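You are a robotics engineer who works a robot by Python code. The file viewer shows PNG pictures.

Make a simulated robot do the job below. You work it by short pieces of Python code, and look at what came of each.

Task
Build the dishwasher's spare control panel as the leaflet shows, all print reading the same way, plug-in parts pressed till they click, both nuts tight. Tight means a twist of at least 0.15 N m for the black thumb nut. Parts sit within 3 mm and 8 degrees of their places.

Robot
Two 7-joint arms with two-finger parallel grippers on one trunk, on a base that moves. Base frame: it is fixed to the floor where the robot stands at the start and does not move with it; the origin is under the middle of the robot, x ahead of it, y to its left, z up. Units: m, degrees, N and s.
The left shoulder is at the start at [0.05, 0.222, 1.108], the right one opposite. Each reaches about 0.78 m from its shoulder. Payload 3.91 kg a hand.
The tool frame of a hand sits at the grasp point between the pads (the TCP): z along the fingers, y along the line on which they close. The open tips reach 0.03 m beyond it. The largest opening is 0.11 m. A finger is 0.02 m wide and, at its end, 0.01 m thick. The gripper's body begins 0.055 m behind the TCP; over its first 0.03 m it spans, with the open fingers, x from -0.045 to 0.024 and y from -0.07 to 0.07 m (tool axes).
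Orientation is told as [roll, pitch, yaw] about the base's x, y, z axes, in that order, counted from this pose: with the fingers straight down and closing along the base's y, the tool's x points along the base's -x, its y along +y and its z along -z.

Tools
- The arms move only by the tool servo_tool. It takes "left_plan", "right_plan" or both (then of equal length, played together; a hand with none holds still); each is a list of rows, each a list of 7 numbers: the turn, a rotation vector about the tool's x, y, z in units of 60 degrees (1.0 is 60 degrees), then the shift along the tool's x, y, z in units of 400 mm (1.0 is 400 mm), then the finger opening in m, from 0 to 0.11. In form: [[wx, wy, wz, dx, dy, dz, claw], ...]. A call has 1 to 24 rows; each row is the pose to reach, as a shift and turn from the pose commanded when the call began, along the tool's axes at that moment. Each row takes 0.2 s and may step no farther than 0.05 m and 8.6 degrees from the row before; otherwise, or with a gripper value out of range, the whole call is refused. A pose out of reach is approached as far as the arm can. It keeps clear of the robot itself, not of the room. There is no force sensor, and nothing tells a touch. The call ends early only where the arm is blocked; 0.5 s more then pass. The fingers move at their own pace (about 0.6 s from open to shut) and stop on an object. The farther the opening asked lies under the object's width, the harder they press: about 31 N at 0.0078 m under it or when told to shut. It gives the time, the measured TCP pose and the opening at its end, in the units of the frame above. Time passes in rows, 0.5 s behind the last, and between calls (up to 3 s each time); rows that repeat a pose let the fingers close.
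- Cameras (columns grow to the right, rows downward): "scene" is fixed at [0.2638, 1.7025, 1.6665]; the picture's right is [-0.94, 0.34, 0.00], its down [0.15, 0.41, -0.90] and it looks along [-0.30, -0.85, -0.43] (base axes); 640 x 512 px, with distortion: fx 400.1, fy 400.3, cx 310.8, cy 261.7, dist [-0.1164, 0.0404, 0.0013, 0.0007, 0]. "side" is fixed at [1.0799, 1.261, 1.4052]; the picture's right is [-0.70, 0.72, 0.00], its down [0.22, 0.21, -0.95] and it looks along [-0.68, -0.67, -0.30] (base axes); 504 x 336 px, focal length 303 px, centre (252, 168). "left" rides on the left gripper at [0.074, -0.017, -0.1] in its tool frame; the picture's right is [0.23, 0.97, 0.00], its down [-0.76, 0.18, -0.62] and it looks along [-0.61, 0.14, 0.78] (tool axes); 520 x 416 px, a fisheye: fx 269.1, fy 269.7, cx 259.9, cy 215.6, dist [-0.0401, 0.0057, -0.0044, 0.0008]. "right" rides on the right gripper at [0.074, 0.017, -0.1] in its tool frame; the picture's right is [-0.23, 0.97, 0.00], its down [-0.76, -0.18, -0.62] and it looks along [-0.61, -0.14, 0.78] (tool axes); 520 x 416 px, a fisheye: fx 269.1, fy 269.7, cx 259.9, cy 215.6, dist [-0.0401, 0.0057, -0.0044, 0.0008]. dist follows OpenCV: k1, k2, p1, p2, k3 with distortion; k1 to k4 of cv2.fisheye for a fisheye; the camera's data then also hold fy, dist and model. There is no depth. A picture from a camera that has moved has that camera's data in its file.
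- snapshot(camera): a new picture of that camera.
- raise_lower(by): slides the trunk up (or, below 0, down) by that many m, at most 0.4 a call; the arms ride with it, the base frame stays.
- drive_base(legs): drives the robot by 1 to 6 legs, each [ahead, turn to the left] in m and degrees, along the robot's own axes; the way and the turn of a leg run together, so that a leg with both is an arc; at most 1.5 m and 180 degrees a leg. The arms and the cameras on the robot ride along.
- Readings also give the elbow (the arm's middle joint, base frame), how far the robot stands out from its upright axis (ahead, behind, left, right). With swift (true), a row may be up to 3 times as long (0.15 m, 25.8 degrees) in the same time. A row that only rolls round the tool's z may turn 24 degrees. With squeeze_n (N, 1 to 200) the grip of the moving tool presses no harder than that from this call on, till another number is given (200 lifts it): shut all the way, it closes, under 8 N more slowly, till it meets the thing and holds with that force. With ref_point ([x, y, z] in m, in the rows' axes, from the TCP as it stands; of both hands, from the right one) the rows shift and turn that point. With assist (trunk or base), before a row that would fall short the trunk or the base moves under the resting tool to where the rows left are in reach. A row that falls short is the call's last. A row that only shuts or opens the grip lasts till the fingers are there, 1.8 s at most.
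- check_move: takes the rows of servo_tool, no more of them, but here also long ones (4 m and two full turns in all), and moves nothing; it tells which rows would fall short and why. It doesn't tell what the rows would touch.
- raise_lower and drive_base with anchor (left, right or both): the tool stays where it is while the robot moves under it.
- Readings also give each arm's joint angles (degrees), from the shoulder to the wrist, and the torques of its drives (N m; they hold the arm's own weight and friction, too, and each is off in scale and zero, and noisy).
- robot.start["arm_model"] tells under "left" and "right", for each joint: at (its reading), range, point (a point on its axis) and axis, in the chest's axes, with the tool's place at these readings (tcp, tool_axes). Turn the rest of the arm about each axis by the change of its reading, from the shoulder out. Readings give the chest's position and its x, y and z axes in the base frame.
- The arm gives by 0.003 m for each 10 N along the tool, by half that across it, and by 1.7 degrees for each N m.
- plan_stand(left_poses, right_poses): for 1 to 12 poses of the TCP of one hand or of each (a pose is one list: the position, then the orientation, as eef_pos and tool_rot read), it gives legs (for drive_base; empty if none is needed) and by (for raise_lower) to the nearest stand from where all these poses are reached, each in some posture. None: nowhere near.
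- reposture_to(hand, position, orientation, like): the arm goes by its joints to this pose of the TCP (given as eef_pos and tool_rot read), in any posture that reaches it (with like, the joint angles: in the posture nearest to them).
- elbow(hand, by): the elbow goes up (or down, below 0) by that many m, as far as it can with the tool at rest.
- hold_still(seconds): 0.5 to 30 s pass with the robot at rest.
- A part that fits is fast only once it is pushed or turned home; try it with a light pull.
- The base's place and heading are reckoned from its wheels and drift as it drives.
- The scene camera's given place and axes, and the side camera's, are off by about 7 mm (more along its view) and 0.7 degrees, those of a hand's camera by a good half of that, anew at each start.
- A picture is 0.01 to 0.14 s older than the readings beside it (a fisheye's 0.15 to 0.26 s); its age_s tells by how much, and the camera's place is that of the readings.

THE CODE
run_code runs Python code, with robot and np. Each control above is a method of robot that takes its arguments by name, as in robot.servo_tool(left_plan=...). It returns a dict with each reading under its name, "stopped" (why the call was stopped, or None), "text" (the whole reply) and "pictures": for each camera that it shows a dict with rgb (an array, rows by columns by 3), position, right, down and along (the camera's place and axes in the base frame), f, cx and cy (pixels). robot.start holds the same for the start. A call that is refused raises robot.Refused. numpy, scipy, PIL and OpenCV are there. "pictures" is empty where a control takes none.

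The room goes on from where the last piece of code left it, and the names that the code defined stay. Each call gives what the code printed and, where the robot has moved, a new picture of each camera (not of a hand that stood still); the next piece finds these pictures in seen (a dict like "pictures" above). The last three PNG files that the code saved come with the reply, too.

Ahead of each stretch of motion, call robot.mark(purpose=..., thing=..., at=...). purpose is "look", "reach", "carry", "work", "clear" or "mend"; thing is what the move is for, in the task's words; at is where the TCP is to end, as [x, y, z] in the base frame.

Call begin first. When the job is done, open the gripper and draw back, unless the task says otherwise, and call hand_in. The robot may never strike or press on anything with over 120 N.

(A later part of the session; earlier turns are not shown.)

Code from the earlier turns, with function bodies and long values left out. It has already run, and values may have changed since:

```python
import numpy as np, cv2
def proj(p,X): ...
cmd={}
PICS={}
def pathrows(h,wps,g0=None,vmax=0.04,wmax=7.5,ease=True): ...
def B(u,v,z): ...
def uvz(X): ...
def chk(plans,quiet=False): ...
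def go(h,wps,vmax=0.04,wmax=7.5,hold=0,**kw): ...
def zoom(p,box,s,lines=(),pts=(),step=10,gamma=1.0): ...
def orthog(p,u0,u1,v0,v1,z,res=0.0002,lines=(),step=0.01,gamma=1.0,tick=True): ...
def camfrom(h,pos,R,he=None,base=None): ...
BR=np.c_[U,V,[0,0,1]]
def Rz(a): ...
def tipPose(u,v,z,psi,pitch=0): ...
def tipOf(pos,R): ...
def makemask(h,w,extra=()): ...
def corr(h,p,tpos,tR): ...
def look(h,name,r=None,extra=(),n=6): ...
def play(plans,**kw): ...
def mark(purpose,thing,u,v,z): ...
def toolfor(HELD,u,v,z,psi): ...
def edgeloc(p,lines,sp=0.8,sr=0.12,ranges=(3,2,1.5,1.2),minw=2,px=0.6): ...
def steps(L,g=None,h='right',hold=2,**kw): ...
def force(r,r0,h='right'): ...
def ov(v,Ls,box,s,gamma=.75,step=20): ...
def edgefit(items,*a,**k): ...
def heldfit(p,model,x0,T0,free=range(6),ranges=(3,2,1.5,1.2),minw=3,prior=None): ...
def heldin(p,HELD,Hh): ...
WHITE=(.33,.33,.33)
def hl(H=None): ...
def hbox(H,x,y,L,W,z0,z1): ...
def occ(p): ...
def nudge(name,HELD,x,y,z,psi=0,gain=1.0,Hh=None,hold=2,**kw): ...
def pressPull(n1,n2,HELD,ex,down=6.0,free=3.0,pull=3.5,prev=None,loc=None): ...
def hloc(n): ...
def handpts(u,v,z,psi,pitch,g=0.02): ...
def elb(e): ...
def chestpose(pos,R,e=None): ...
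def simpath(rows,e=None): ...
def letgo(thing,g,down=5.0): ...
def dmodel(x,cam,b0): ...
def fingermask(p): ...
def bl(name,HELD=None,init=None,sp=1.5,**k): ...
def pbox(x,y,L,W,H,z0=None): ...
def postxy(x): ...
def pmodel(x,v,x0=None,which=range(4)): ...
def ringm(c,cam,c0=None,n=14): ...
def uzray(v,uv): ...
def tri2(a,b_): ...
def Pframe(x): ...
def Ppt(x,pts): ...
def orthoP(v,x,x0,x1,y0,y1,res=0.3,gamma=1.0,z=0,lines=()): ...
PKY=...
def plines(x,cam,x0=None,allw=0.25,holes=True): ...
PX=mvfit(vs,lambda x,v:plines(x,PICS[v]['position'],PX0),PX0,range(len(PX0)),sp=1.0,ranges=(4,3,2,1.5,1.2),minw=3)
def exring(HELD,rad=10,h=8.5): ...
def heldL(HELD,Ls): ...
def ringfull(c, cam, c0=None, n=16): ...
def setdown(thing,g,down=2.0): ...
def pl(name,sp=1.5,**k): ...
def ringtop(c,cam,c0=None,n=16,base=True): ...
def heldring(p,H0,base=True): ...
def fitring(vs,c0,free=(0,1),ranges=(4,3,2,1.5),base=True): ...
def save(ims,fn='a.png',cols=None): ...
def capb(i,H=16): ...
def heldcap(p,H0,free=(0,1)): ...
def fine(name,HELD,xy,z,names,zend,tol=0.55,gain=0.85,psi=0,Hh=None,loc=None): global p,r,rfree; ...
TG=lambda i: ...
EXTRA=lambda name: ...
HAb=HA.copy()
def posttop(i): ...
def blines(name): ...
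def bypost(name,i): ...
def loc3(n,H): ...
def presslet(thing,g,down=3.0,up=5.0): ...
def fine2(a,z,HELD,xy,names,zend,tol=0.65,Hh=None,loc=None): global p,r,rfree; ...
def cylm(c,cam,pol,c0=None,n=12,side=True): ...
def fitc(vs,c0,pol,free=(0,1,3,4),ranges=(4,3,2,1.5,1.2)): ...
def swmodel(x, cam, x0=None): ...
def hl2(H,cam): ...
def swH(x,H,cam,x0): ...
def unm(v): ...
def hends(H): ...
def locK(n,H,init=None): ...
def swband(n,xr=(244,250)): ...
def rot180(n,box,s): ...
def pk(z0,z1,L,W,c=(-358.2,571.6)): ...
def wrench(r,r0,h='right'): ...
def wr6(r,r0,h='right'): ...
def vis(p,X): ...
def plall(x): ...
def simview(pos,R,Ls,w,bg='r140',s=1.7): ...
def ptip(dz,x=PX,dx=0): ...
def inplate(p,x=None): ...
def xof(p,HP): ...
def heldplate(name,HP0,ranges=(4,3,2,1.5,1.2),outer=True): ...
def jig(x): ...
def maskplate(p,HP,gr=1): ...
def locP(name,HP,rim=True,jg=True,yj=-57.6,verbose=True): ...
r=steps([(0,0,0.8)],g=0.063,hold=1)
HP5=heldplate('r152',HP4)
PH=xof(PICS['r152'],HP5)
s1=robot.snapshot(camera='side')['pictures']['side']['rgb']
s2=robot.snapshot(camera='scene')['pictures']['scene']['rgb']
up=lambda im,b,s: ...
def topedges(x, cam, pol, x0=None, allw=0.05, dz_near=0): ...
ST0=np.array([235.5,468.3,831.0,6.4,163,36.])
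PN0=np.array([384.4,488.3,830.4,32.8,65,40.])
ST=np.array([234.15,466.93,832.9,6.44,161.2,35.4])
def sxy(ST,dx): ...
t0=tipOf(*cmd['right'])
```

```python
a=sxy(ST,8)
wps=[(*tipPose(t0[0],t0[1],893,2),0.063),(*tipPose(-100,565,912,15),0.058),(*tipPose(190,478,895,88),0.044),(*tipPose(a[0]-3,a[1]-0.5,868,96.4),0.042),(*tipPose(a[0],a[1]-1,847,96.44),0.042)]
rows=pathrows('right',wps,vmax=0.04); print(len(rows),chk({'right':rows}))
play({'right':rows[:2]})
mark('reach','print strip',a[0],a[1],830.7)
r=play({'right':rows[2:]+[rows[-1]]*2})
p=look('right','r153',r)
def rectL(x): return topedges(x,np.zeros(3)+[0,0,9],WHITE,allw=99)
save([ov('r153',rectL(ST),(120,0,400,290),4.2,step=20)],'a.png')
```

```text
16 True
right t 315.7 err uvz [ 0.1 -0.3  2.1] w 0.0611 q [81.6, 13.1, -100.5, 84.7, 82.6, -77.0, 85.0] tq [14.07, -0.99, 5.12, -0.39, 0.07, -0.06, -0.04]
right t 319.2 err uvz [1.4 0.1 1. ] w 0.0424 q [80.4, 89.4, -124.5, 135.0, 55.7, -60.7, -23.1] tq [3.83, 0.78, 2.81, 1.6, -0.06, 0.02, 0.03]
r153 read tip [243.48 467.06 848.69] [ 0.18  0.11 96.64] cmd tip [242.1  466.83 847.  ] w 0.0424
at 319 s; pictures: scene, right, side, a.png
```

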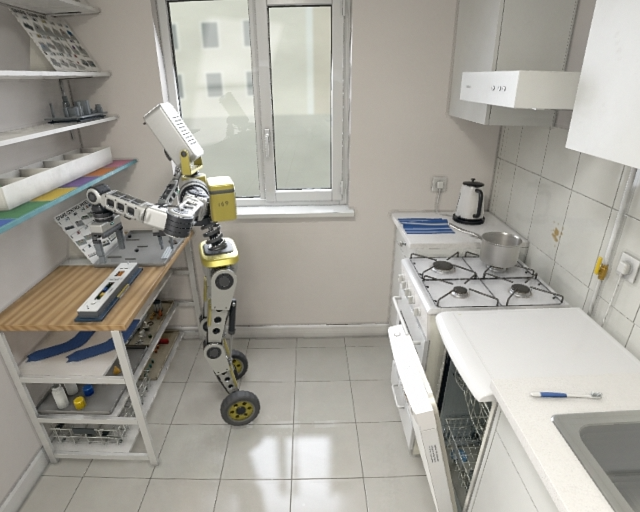

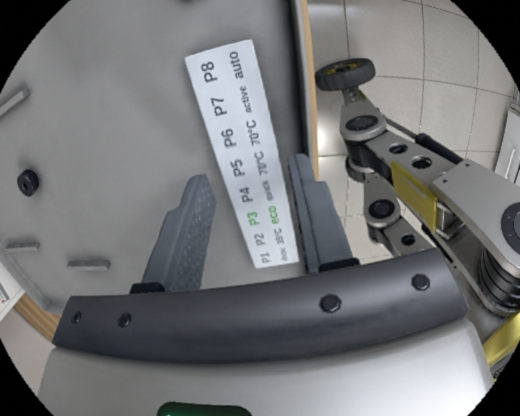

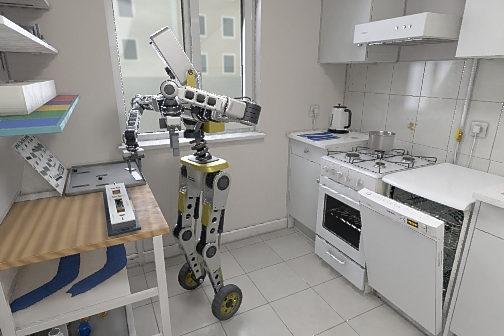

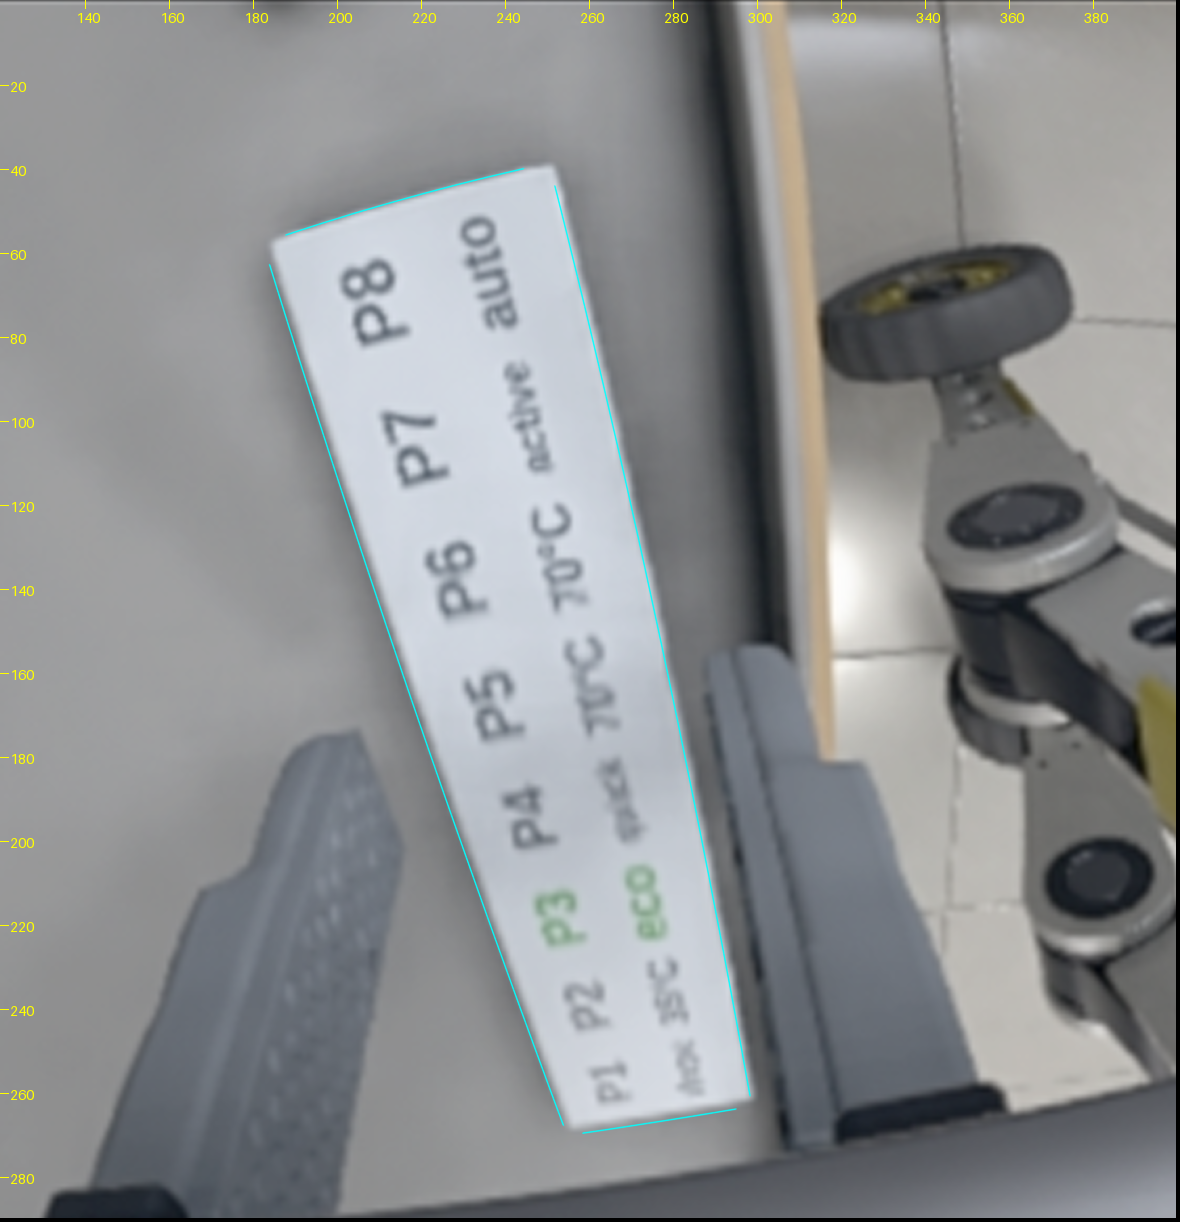

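```python
for ns in (('r153','r106','r107','r108'),('r153','r106','r107','r108','r144','r0'),('r153','r144')):
    x=edgefit([(PICS[n],(lambda x,n=n:topedges(x,PICS[n]['position'],WHITE,ST,9))) for n in ns],ST,range(6),ranges=(3,2,1.5),minw=3)
for z in (830,831,832,833):
    x0=ST.copy(); x0[2]=z
    x=edgefit([(PICS['r153'],(lambda x:topedges(x,PICS['r153']['position'],WHITE,ST,9)))],x0,[0,1,3,4,5],ranges=(5,3,2,1.5),minw=3)
BROWN=np.array([-0.3,-0.6,-1.0])
for ns in (('r141','r142','r143','r144','r5'),('r141','r142','r143','r144','r5','r7','r0')):
    x=edgefit([(PICS[n],(lambda x,n=n:topedges(x,PICS[n]['position'],BROWN,PN0,0.12))) for n in ns],PN0,range(6),ranges=(4,3,2,1.5),minw=3)
PN=x
```

```text
fit [233.85 466.05 834.43   6.48 161.5   34.75] n 355 / 384 rms 0.24
fit [233.95 466.33 833.94   6.45 161.26  35.  ] n 456 / 576 rms 0.24
fit [234.75 466.44 832.06   6.51 159.75  35.05] n 92 / 192 rms 0.14
fit [233.54 466.61 830.     6.51 162.11  35.57] n 88 / 96 rms 0.14
fit [234.13 466.53 831.     6.51 160.96  35.32] n 88 / 96 rms 0.14
fit [234.71 466.44 832.     6.51 159.82  35.07] n 88 / 96 rms 0.14
fit [235.3  466.36 833.     6.51 158.67  34.81] n 88 / 96 rms 0.14
fit [384.11 487.73 832.85  32.6   65.18  40.11] n 116 / 234 rms 0.28
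fit [384.03 487.67 832.61  32.54  65.57  40.18] n 146 / 286 rms 0.27
at 319 s; pictures: none, as the robot has not moved
```

```python
ST=np.array([234.25,466.51,831.2,6.51,160.73,35.27])
a=sxy(ST,8)
pos,R=corr('right',p,*tipPose(a[0],a[1],829.3,96.51))
r=go('right',[(pos,R,0.041)],vmax=0.01,hold=2)
p=look('right','r154',r)
def locS(n,X,pol=WHITE,allw=9):
    p=PICS[n]; edgeloc(p,topedges(X,p['position'],pol,allw=allw),sp=2,minw=3,ranges=(4,3,2,1.5,1.2))
    print('  tip in part',((tipOf(*p['pose'])-X[:3])@Rz(X[3])).round(2))
locS('r154',ST)
```

```text
right t 320.3 err uvz [-0.9  0.4  2.8] w 0.0408 q [77.7, 85.8, -125.8, 132.3, 52.7, -57.1, -19.6] tq [5.07, 2.15, 3.0, 1.9, 0.03, 0.04, -0.06]
r154 read tip [240.37 467.8  830.18] [ 0.08 -0.23 96.22] cmd tip [240.81 467.18 827.61] w 0.0408
fit [-0.09  0.81 -1.03  0.02 -0.   -0.03] n 61 / 96 rms 0.12
  tip [239.63 467.44 829.15] [ 0.08 -0.25 96.19]
  tip in part [ 5.45  0.31 -2.05]
at 320 s; pictures: scene, right, side
```

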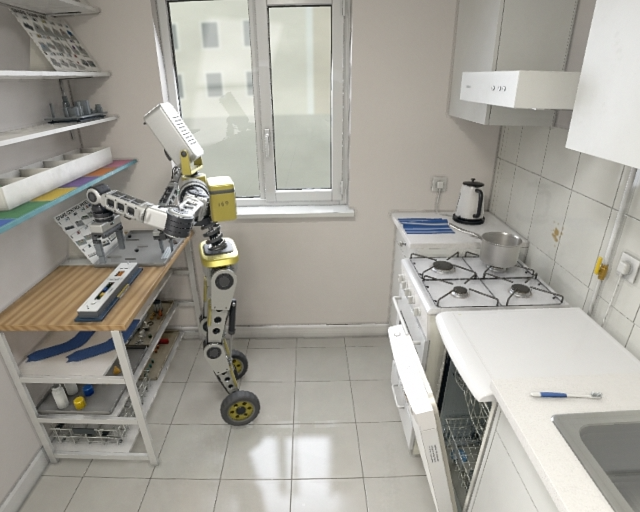

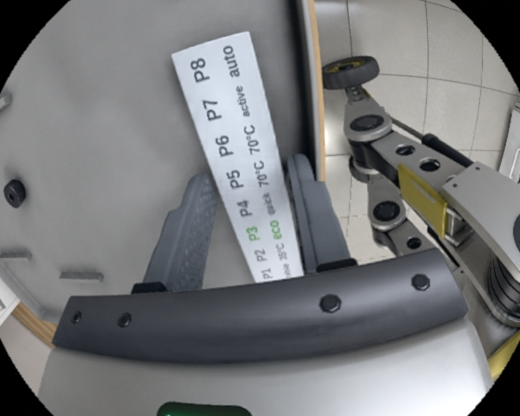

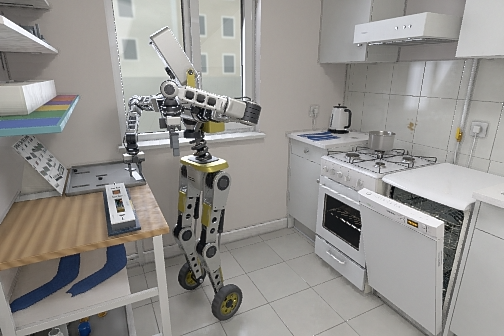

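```python
r=steps([(0,0,0)],g=0.0,hold=1)
p=look('right','r155',r); locS('r155',ST)
save([zoom('r155',(180,130,320,230),9,gamma=.7)],'a.png')
```

```text
right t 321.5 err uvz [-0.9  0.6  2.8] w 0.0351 q [77.7, 85.8, -125.8, 132.2, 52.7, -57.1, -19.7] tq [4.47, 1.85, 2.88, 2.12, -0.04, 0.05, -0.01]
r155 read tip [240.39 468.04 830.14] [ 0.07 -0.23 96.22] cmd tip [240.81 467.18 827.61] w 0.0351
fit [-0.55  0.43 -1.78 -0.01  0.01  0.07] n 54 / 96 rms 0.1
  tip [240.18 467.37 828.36] [ 0.08 -0.22 96.29]
  tip in part [ 5.99  0.18 -2.84]
at 322 s; pictures: scene, right, side, a.png
```

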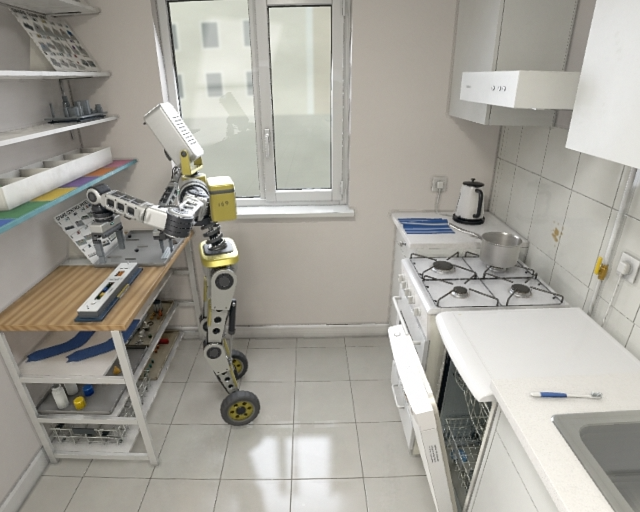

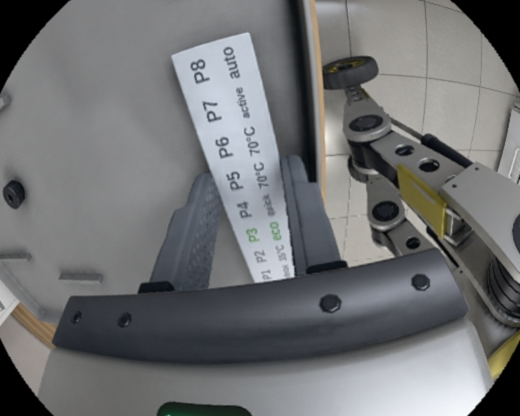

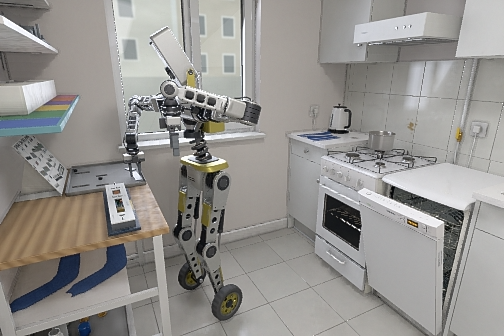

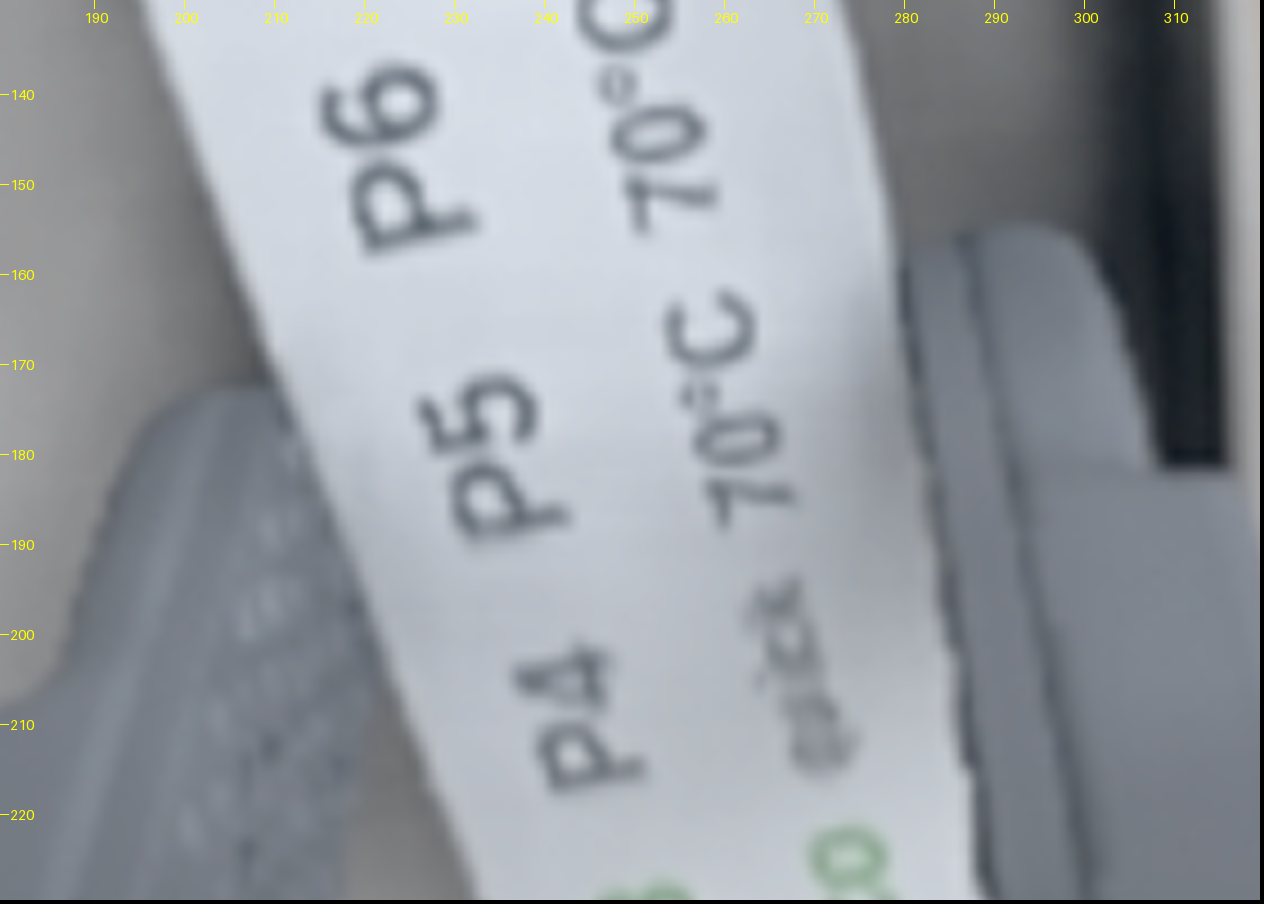

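```python
def heldrect(name,H0_,X,pol=WHITE,allw=9,prior=None,ranges=(3,2,1.5,1.2)):
    p=PICS[name]; x0=X.copy(); x0[:4]=0
    return heldfit(p,lambda cam:topedges(x0,cam,pol,allw=allw),None,H0_,ranges=ranges,minw=3,prior=prior)[0]
def heldof(p,X):
    pos,R=p['pose']; return (R.T@(BR@X[:3]/1e3-pos),R.T@BR@Rz(X[3]))
HS0=heldof(PICS['r155'],ST)
cS=uvz(Ppt(PH,(-60.2,0,0))[0])*1e3
mark('carry','print strip',cS[0]+6,cS[1],871)
t0=tipOf(*cmd['right'])
r=go('right',[(*tipPose(t0[0],t0[1]+1,t0[2]+14,96.4),0.0),(*tipPose(t0[0]-8,t0[1]+10,t0[2]+36,96),0.0)],vmax=0.014,hold=2)
p=look('right','r156',r); HS1=heldrect('r156',HS0,ST)
print((HS0[0]*1e3).round(2),(HS1[0]*1e3).round(2))
```

```text
right t 322.8 err uvz [0.5 1.5 1. ] w 0.0351 q [81.4, 88.4, -121.0, 135.6, 59.5, -63.5, -23.1] tq [4.44, 0.79, 3.17, 1.45, -0.09, 0.09, -0.01]
r156 read tip [232.59 478.24 864.72] [ 0.09 -0.18 96.27] cmd tip [232.81 477.18 863.61] w 0.0351
fit [ 0.02  0.    0.14 -0.7  -0.31 -0.11] n 54 / 96 rms 0.11
[-6.    0.21 25.21] [-5.98  0.21 25.07]
at 323 s; pictures: scene, right, side
```

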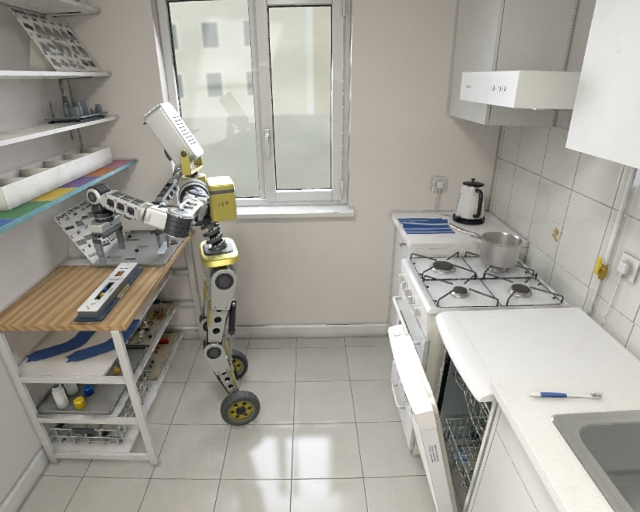

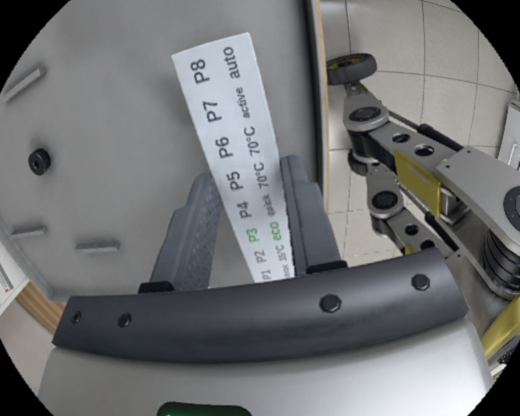

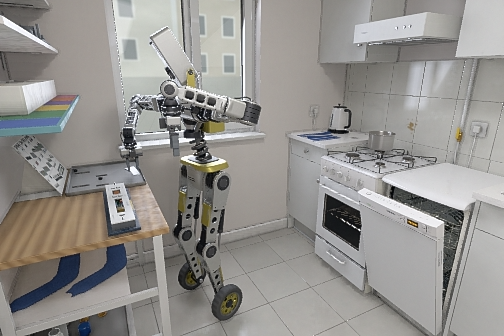

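```python
HS1=heldfit(PICS['r156'],lambda cam:topedges(np.r_[0,0,0,0,ST[4:]],cam,WHITE,allw=9),None,HS0,free=[0,1,2,5],minw=3)[0]
HH=np.array([PH[0],PH[1],PH[3]])
pe,Re=toolfor(HS1,cS[0]+1.0,cS[1]-0.8,880,PH[3]); print(tipOf(pe,Re))
wps=[(*tipPose(150,520,902,95),0.0),(*tipPose(-60,570,908,92.5),0.0),(pe+B(.04,0,.018),Re,0.0),(pe+B(0.003,0,.008),Re,0.0),(pe,Re,0.0)]
rows=pathrows('right',wps,vmax=0.03); rows+=[rows[-1]]*3
print(len(rows),chk({'right':rows}))
r=play({'right':rows})
p=look('right','r157',r)
save([ov('r157',plall(PH)+hl(HAb)[3:],(60,0,460,300),4.2,step=20)],'a.png')
```

```text
fit [ 0.04 -0.07  0.15  0.    0.   -0.02] n 53 / 96 rms 0.12
[-248.2856  575.4069  877.0124]
22 True
right t 327.3 err uvz [-0.8  0.7  2.3] w 0.0351 q [76.4, -14.3, -98.0, 44.3, 84.1, -77.4, -13.5] tq [15.45, -1.56, 3.57, 0.09, -0.03, -0.04, 0.01]
r157 read tip [-249.46  576.2   879.44] [ 0.11 -0.03 92.23] cmd tip [-248.29  575.41  877.01] w 0.0351
at 327 s; pictures: scene, right, side, a.png
```

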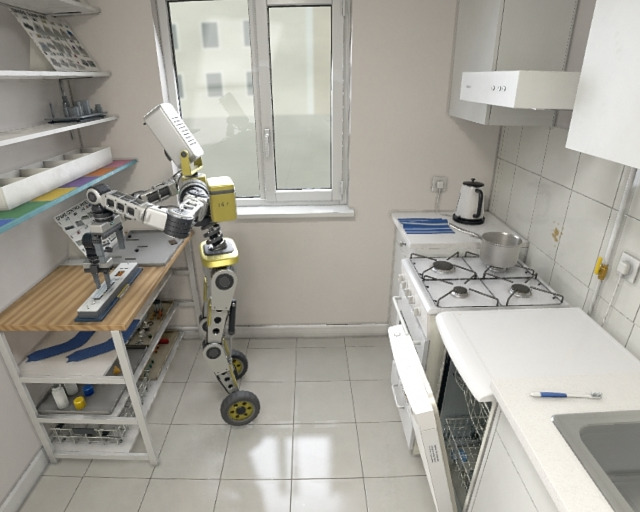

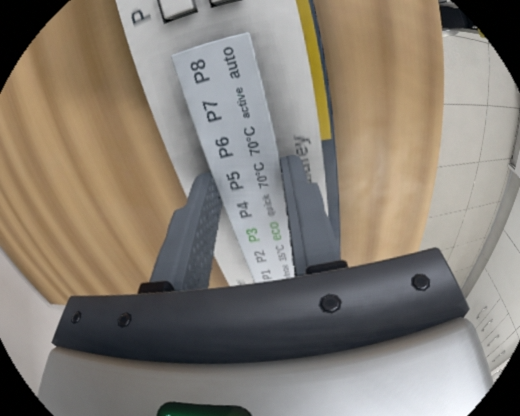

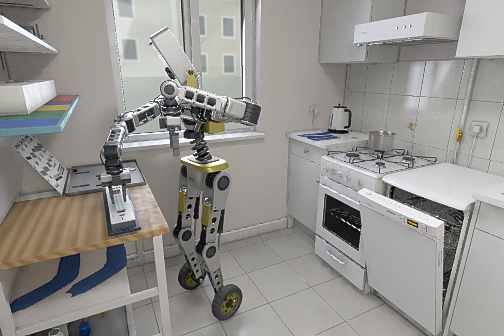

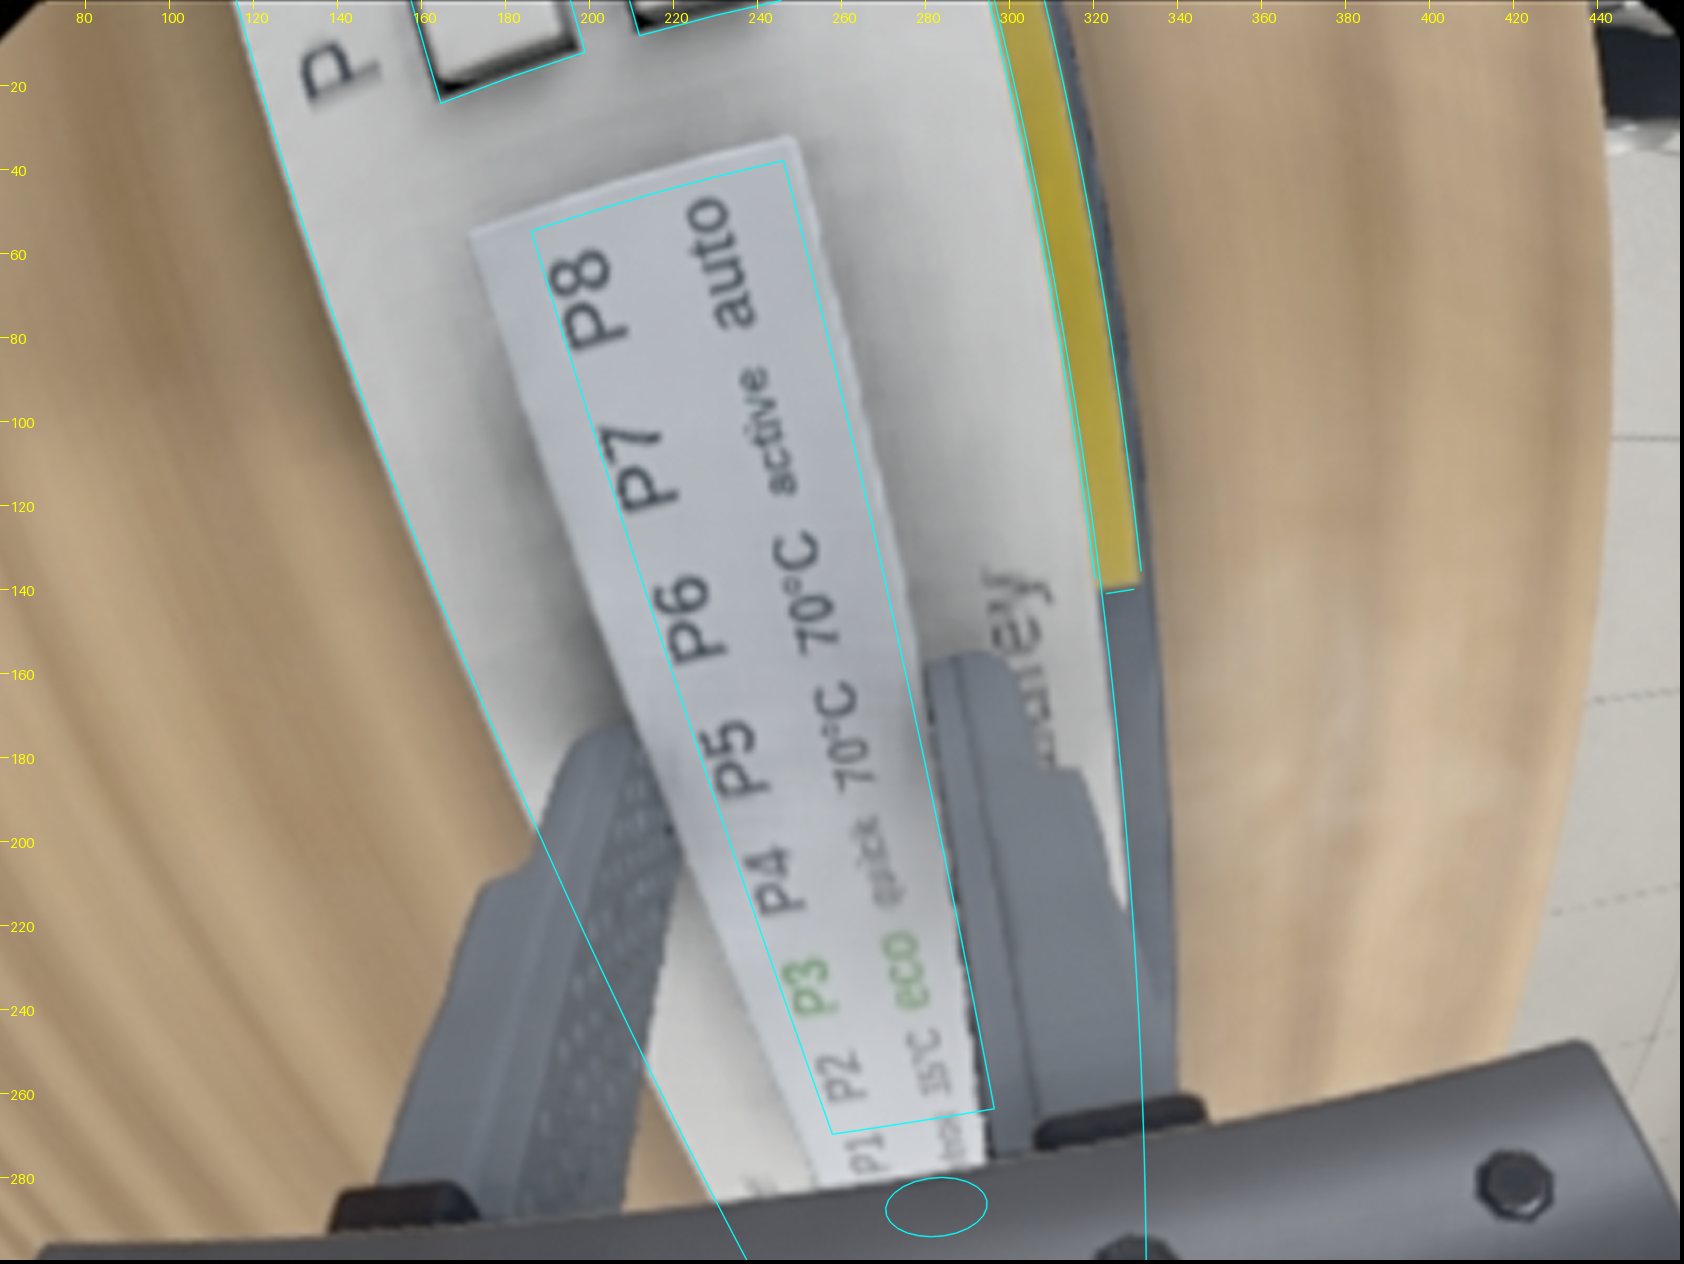

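```python
dP=dict(zip(PKY,PX))
def Pl(a,b_,n,x=None): 
    x=PH if x is None else x; s=np.linspace(0,1,n)[:,None]; return Ppt(x,np.c_[np.array(a)+s*(np.array(b_)-np.array(a)),np.zeros(n)])
Wh=np.array(WHITE)
def stripRef():
    W2=dP['W']/2; xl_=dP['q1']-dP['qL']/2
    L=[(Pl((55,W2),(-190,W2),50),-Wh),(Pl((-110,-W2),(55,-W2),36),-Wh)]
    for s in(1,-1): L+=[(Pl((xl_,s*dP['qy']+6.5),(xl_,s*dP['qy']-6.5),9),Wh)]
    return L
def maskheld(p,Hh,X,gr=2.0):
    t=camfrom('right',np.zeros(3),np.eye(3),base=p); p['mask']=makemask('right',p['w'])
    c=np.array([(-1,-1),(1,-1),(1,1),(-1,1),(-1,-1)])*[X[4]/2+gr,X[5]/2+gr]
    pts=np.vstack([np.linspace(a,b_,12) for a,b_ in zip(c[:-1],c[1:])])
    for z in(0,-3):
        cv2.fillPoly(p['mask'],[proj(t,(np.c_[pts,np.full(len(pts),z)]/1e3)@Hh[1].T+Hh[0]).round().astype(np.int32)],0)
def locStrip(n,HS):
    p=PICS[n]; maskheld(p,HS,ST); edgeloc(p,stripRef(),sp=1.5,minw=3,ranges=(3,2,1.5,1.2))
    o,e=heldin(p,HS,HH); print('  strip vs window',(o-[-60.2,0,0]).round(2),e.round(2)); return o,e
HS2=heldfit(p,lambda cam:topedges(np.r_[0,0,0,0,ST[4:]],cam,WHITE,allw=9),None,HS1,free=[0,1,2,5],minw=3)[0] if False else HS1
locStrip('r157',HS1)
# long window ends, from the pictures of the empty plate
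for ns in (['r141','r142','r143'],['r74','r89','r100','r73','r88']):
    x=edgefit([(PICS[n],(lambda x,n=n:plines(x,PICS[n]['position'],PX))) for n in ns],PX,[PKY.index(k) for k in('l0','l1','ly','s0','s1','sy')],ranges=(3,2,1.5),minw=3,verbose=False)
    print({k:round(x[PKY.index(k)],2) for k in('l0','l1','ly','s0','s1','sy')})
def heldL2(Hh,X,p):
    t=camfrom('right',np.zeros(3),np.eye(3),base=p)
    return [proj(t,L[0]@BR@Hh[1].T+Hh[0]) for L in rectL(np.r_[0,0,0,0,X[4:]])]
save([zoom('r157',(100,0,340,140),7,heldL2(HS1,ST,p)+[proj(p,L[0]) for L in stripRef()],step=20)],'a.png')
```

```text
fit [-0.53  0.52  0.4  -0.01  0.01  0.05] n 60 / 104 rms 0.11
  tip [-249.76  575.53  879.84] [ 0.12 -0.02 92.28]
  strip vs window [ -0.51  -0.71 882.8 ] [-0.04 -0.2   0.43]
{'l0': np.float64(-125.52), 'l1': np.float64(17.72), 'ly': np.float64(14.92), 's0': np.float64(74.55), 's1': np.float64(136.82), 'sy': np.float64(16.88)}
{'l0': np.float64(-138.51), 'l1': np.float64(17.27), 'ly': np.float64(14.91), 's0': np.float64(74.5), 's1': np.float64(137.88), 'sy': np.float64(16.92)}
at 327 s; pictures: a.png
```

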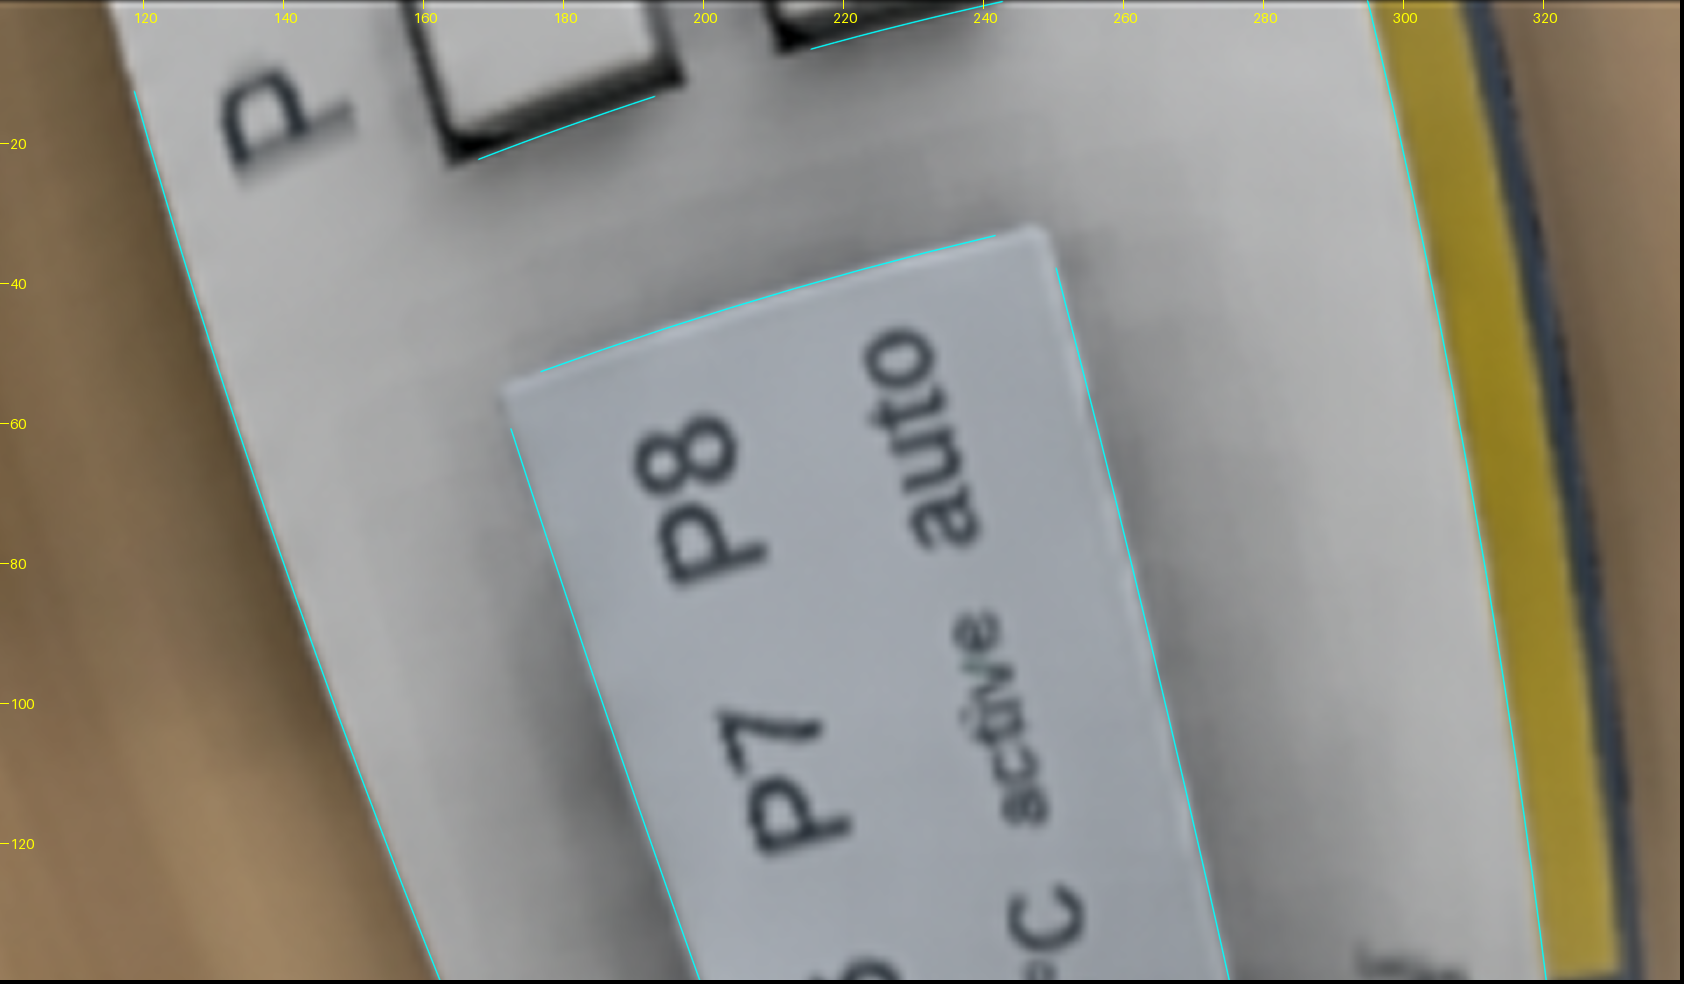

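```python
r=nudge('r157',HS1,-60.05,0,876.6,Hh=HH,hold=2)
p=look('right','r158',r); locStrip('r158',HS1);
```

```text
right t 328.2 err uvz [-0.9  0.3  2.8] w 0.0351 q [75.7, -14.2, -98.0, 43.7, 83.8, -76.5, -13.4] tq [14.51, -1.69, 3.09, -0.28, -0.02, -0.02, 0.02]
r158 read tip [-249.42  576.53  874.01] [ 0.13 -0.4  91.7 ] cmd tip [-247.66  576.09  870.79] w 0.0351
fit [ 0.58  0.12  0.27  0.02 -0.01  0.01] n 58 / 104 rms 0.12
  tip [-249.74  577.03  874.27] [ 0.13 -0.42 91.72]
  strip vs window [ -0.41   0.86 877.28] [-0.05  0.2  -0.13]
at 328 s; pictures: scene, right, side
```

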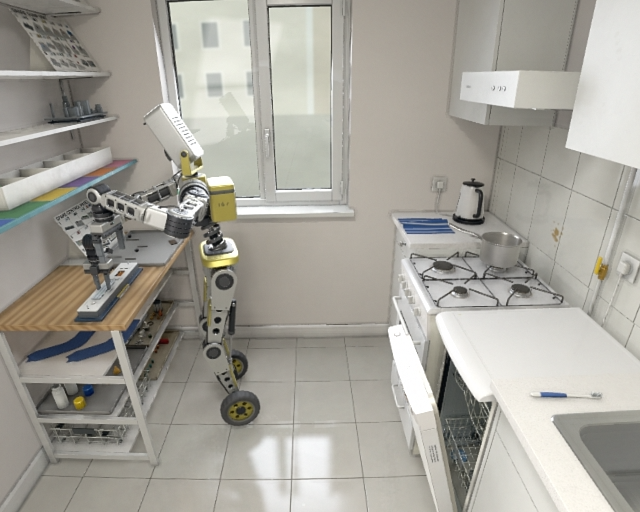

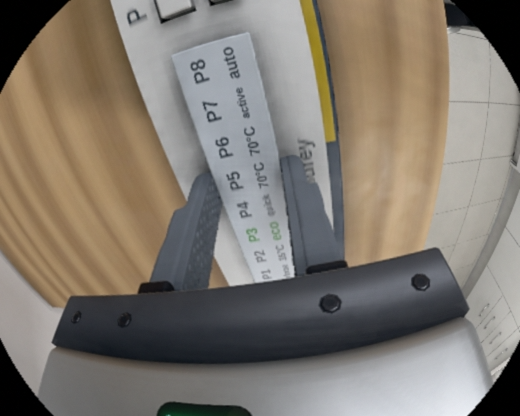

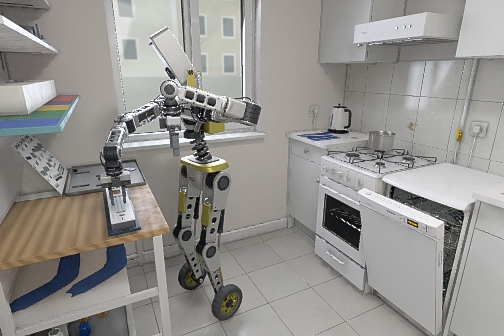

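```python
r=steps([(0.55,-0.75,-0.6,0.1),(0.55,-0.75,-1.2,0.1),(0.55,-0.75,-3.0,0.1),(0.55,-0.75,-4.8,0.1)],hold=2)
p=look('right','r159',r); locStrip('r159',HS1); print(force(r,PICS['r158']['rd']))
HS2=heldfit(p|{'mask':makemask('right',p['w'])},lambda cam:topedges(np.r_[0,0,0,0,ST[4:]],cam,WHITE,allw=9),None,HS1,free=[0,1,2,5],minw=3,ranges=(2,1.5,1.2))[0]
```

```text
right t 329.5 err uvz [-0.4  2.   4.5] w 0.0351 q [75.2, -14.1, -98.1, 44.0, 83.4, -76.3, -13.3] tq [12.57, -1.53, 2.38, 0.07, -0.03, 0.21, 0.03]
r159 read tip [-247.61  576.49  870.51] [ 0.12 -0.43 91.7 ] cmd tip [-247.11  575.34  865.99] w 0.0351
fit [-0.24  1.2   0.2   0.    0.    0.04] n 57 / 104 rms 0.12
  tip [-248.65  575.86  870.71] [ 0.12 -0.43 91.74]
  strip vs window [  0.63  -0.36 873.72] [-0.04  0.21 -0.11]
[-1.2  0.1 -4.8]
fit [ 0.03 -0.04 -0.88  0.    0.    0.22] n 54 / 96 rms 0.2
at 330 s; pictures: scene, right, side
```

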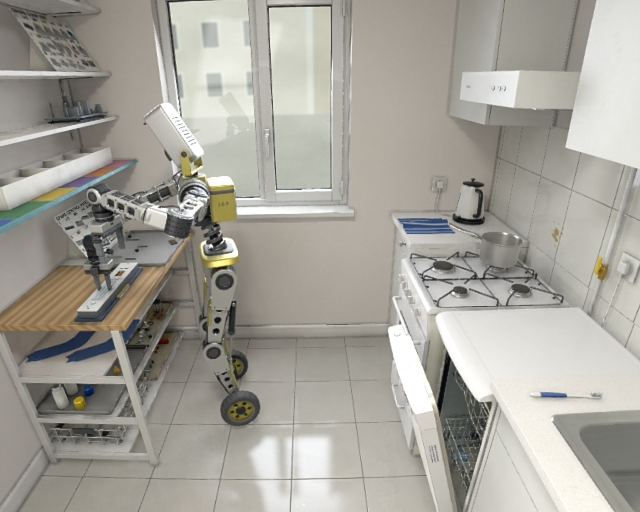

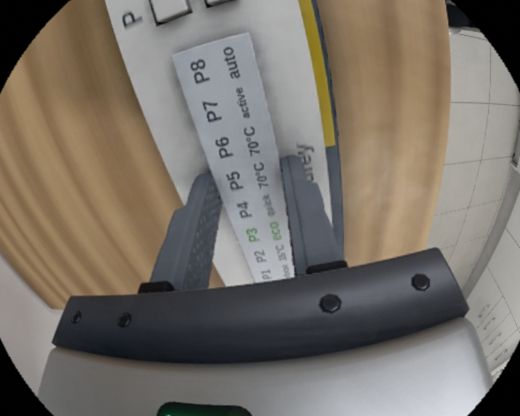

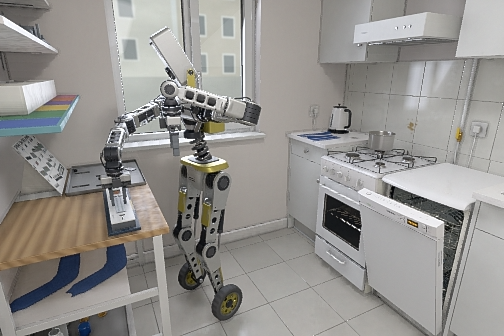

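```python
t0=tipOf(*cmd['right']); mark('work','print strip',t0[0],t0[1],870)
r=steps([(0,0.1,-3.5),(0.2,0.1,-7.0)],hold=2)
p=look('right','r160',r); locStrip('r160',HS1); print(force(r,PICS['r158']['rd']))
def flow(n1,n2,boxes):
    out=[]
    for b in boxes:
        g=[cv2.resize(PICS[n]['rgb'][b[1]:b[3],b[0]:b[2]].astype(np.float32).mean(2),None,fx=4,fy=4,interpolation=cv2.INTER_CUBIC) for n in(n1,n2)]
        g=[a/cv2.GaussianBlur(a,(0,0),14) for a in g]; m=28
        res=cv2.matchTemplate(g[1],g[0][m:-m,m:-m],cv2.TM_CCOEFF_NORMED); y,x=np.unravel_index(res.argmax(),res.shape)
        sub=lambda a,b_,c:0.5*(a-c)/(a-2*b_+c)
        dx=sub(*res[y,x-1:x+2]) if 0<x<res.shape[1]-1 else 0; dy=sub(*res[y-1:y+2,x]) if 0<y<res.shape[0]-1 else 0
        out.append((round((x+dx-m)/4,2),round((y+dy-m)/4,2),round(float(res.max()),2)))
    return [tuple(map(float,o)) for o in out]
BX=[(183,50,216,95),(215,38,250,88),(208,128,245,168),(224,190,256,230),(238,222,290,262)]
for n in('r157','r158','r159','r160'): print(n,flow('r156',n,BX))
```

```text
right t 330.4 err uvz [-0.7  1.8 11.4] w 0.0351 q [75.0, -14.2, -98.0, 43.7, 83.1, -76.1, -13.3] tq [5.77, -1.06, 0.04, 0.21, 0.1, 0.64, 0.03]
r160 read tip [-247.82  576.69  870.9 ] [-0.02 -0.56 91.64] cmd tip [-246.91  575.44  858.99] w 0.0351
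fit [-0.49  1.06 -0.22  0.    0.    0.07] n 57 / 104 rms 0.12
  tip [-248.65  575.87  870.68] [-0.02 -0.57 91.71]
  strip vs window [  0.64  -0.35 873.7 ] [ 0.1   0.35 -0.14]
[ -3.7  -0.2 -20.7]
r157 [(-0.0, -0.0, 1.0), (-0.01, -0.01, 1.0), (0.01, -0.04, 1.0), (0.01, -0.05, 1.0), (0.02, -0.04, 0.99)]
r158 [(-0.07, 0.08, 1.0), (-0.0, 0.06, 1.0), (0.0, 0.06, 1.0), (0.01, -0.08, 0.99), (-0.01, -0.17, 0.99)]
r159 [(-0.0, 0.04, 1.0), (0.06, 0.04, 1.0), (0.02, 0.04, 1.0), (-0.01, -0.04, 0.99), (-0.01, -0.1, 0.99)]
r160 [(-0.14, 0.12, 0.99), (-0.03, 0.09, 0.99), (-0.01, 0.15, 0.99), (-0.02, -0.02, 0.99), (-0.03, -0.13, 0.98)]
at 330 s; pictures: scene, side
```

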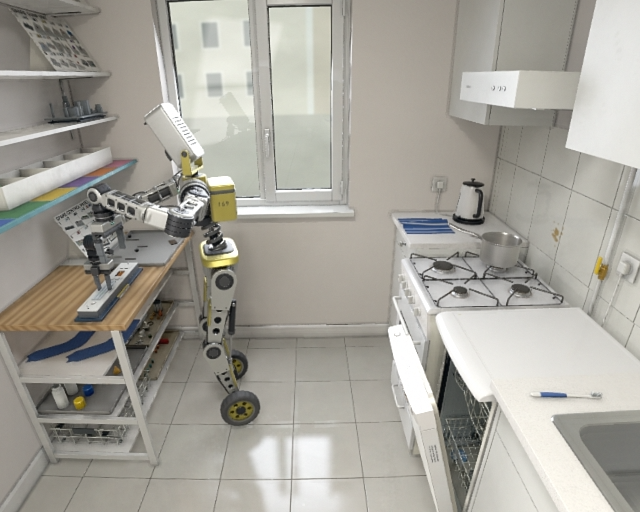

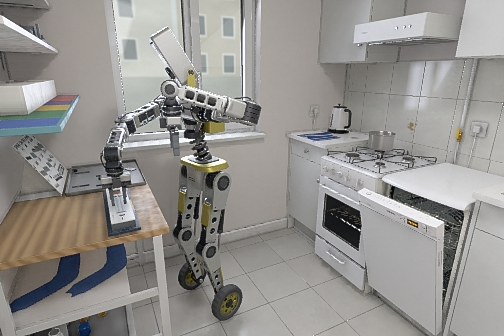

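```python
r=steps([(-0.2,0,5),(-0.5,0,9.5)],hold=0)
r=steps([(0,0,0)]*3+[(0,0,1.8),(0,0,3.6)],hold=2,squeeze_n=1.0)
p=look('right','r161',r); locStrip('r161',HS1); print(force(r,PICS['r158']['rd']))
print('strip',flow('r160','r161',BX))
BP=[(115,2,160,36),(150,2,205,32),(292,125,318,160),(312,130,345,165)]
print('plate P, hole, print, stripe',flow('r160','r161',BP)); print('ref',flow('r159','r160',BP),flow('r160','r158',BP))
```

```text
right t 331.3 err uvz [-0.6  0.6  2.2] w 0.0351 q [75.7, -14.0, -99.6, 44.4, 84.7, -75.3, -12.8] tq [14.25, -2.36, 3.37, -0.17, 0.04, -0.08, -0.02]
right t 332.8 err uvz [-1.   0.3  2.5] w 0.0358 q [76.1, -13.7, -99.4, 45.1, 84.6, -75.6, -12.4] tq [15.69, -1.4, 3.81, -0.04, -0.01, -0.06, -0.02]
r161 read tip [-248.27  575.59  874.35] [ 0.01 -0.54 91.62] cmd tip [-247.41  575.44  872.09] w 0.0358
fit [ 0.45  0.33 -3.04 -0.05  0.02  0.1 ] n 57 / 104 rms 0.17
  tip [-248.71  575.9   871.3 ] [ 0.02 -0.49 91.73]
  strip vs window [  0.58  -0.32 874.32] [ 0.06  0.27 -0.12]
[0.4 0.1 2.9]
strip [(0.28, -0.25, 0.99), (0.15, -0.19, 0.99), (0.05, -0.28, 0.99), (-0.02, 0.05, 1.0), (-0.01, 0.3, 0.99)]
plate P, hole, print, stripe [(1.05, -0.05, 0.99), (0.42, -0.07, 0.97), (-0.0, -0.12, 0.99), (-0.8, -2.03, 0.85)]
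ref [(-0.27, 0.05, 1.0), (-0.24, 0.01, 1.0), (0.05, 0.14, 0.99), (0.14, 0.01, 0.99)] [(4.96, -2.58, 0.99), (4.16, -2.81, 0.96), (0.87, -5.07, 0.99), (0.39, -4.52, 0.96)]
at 333 s; pictures: scene, right, side
```

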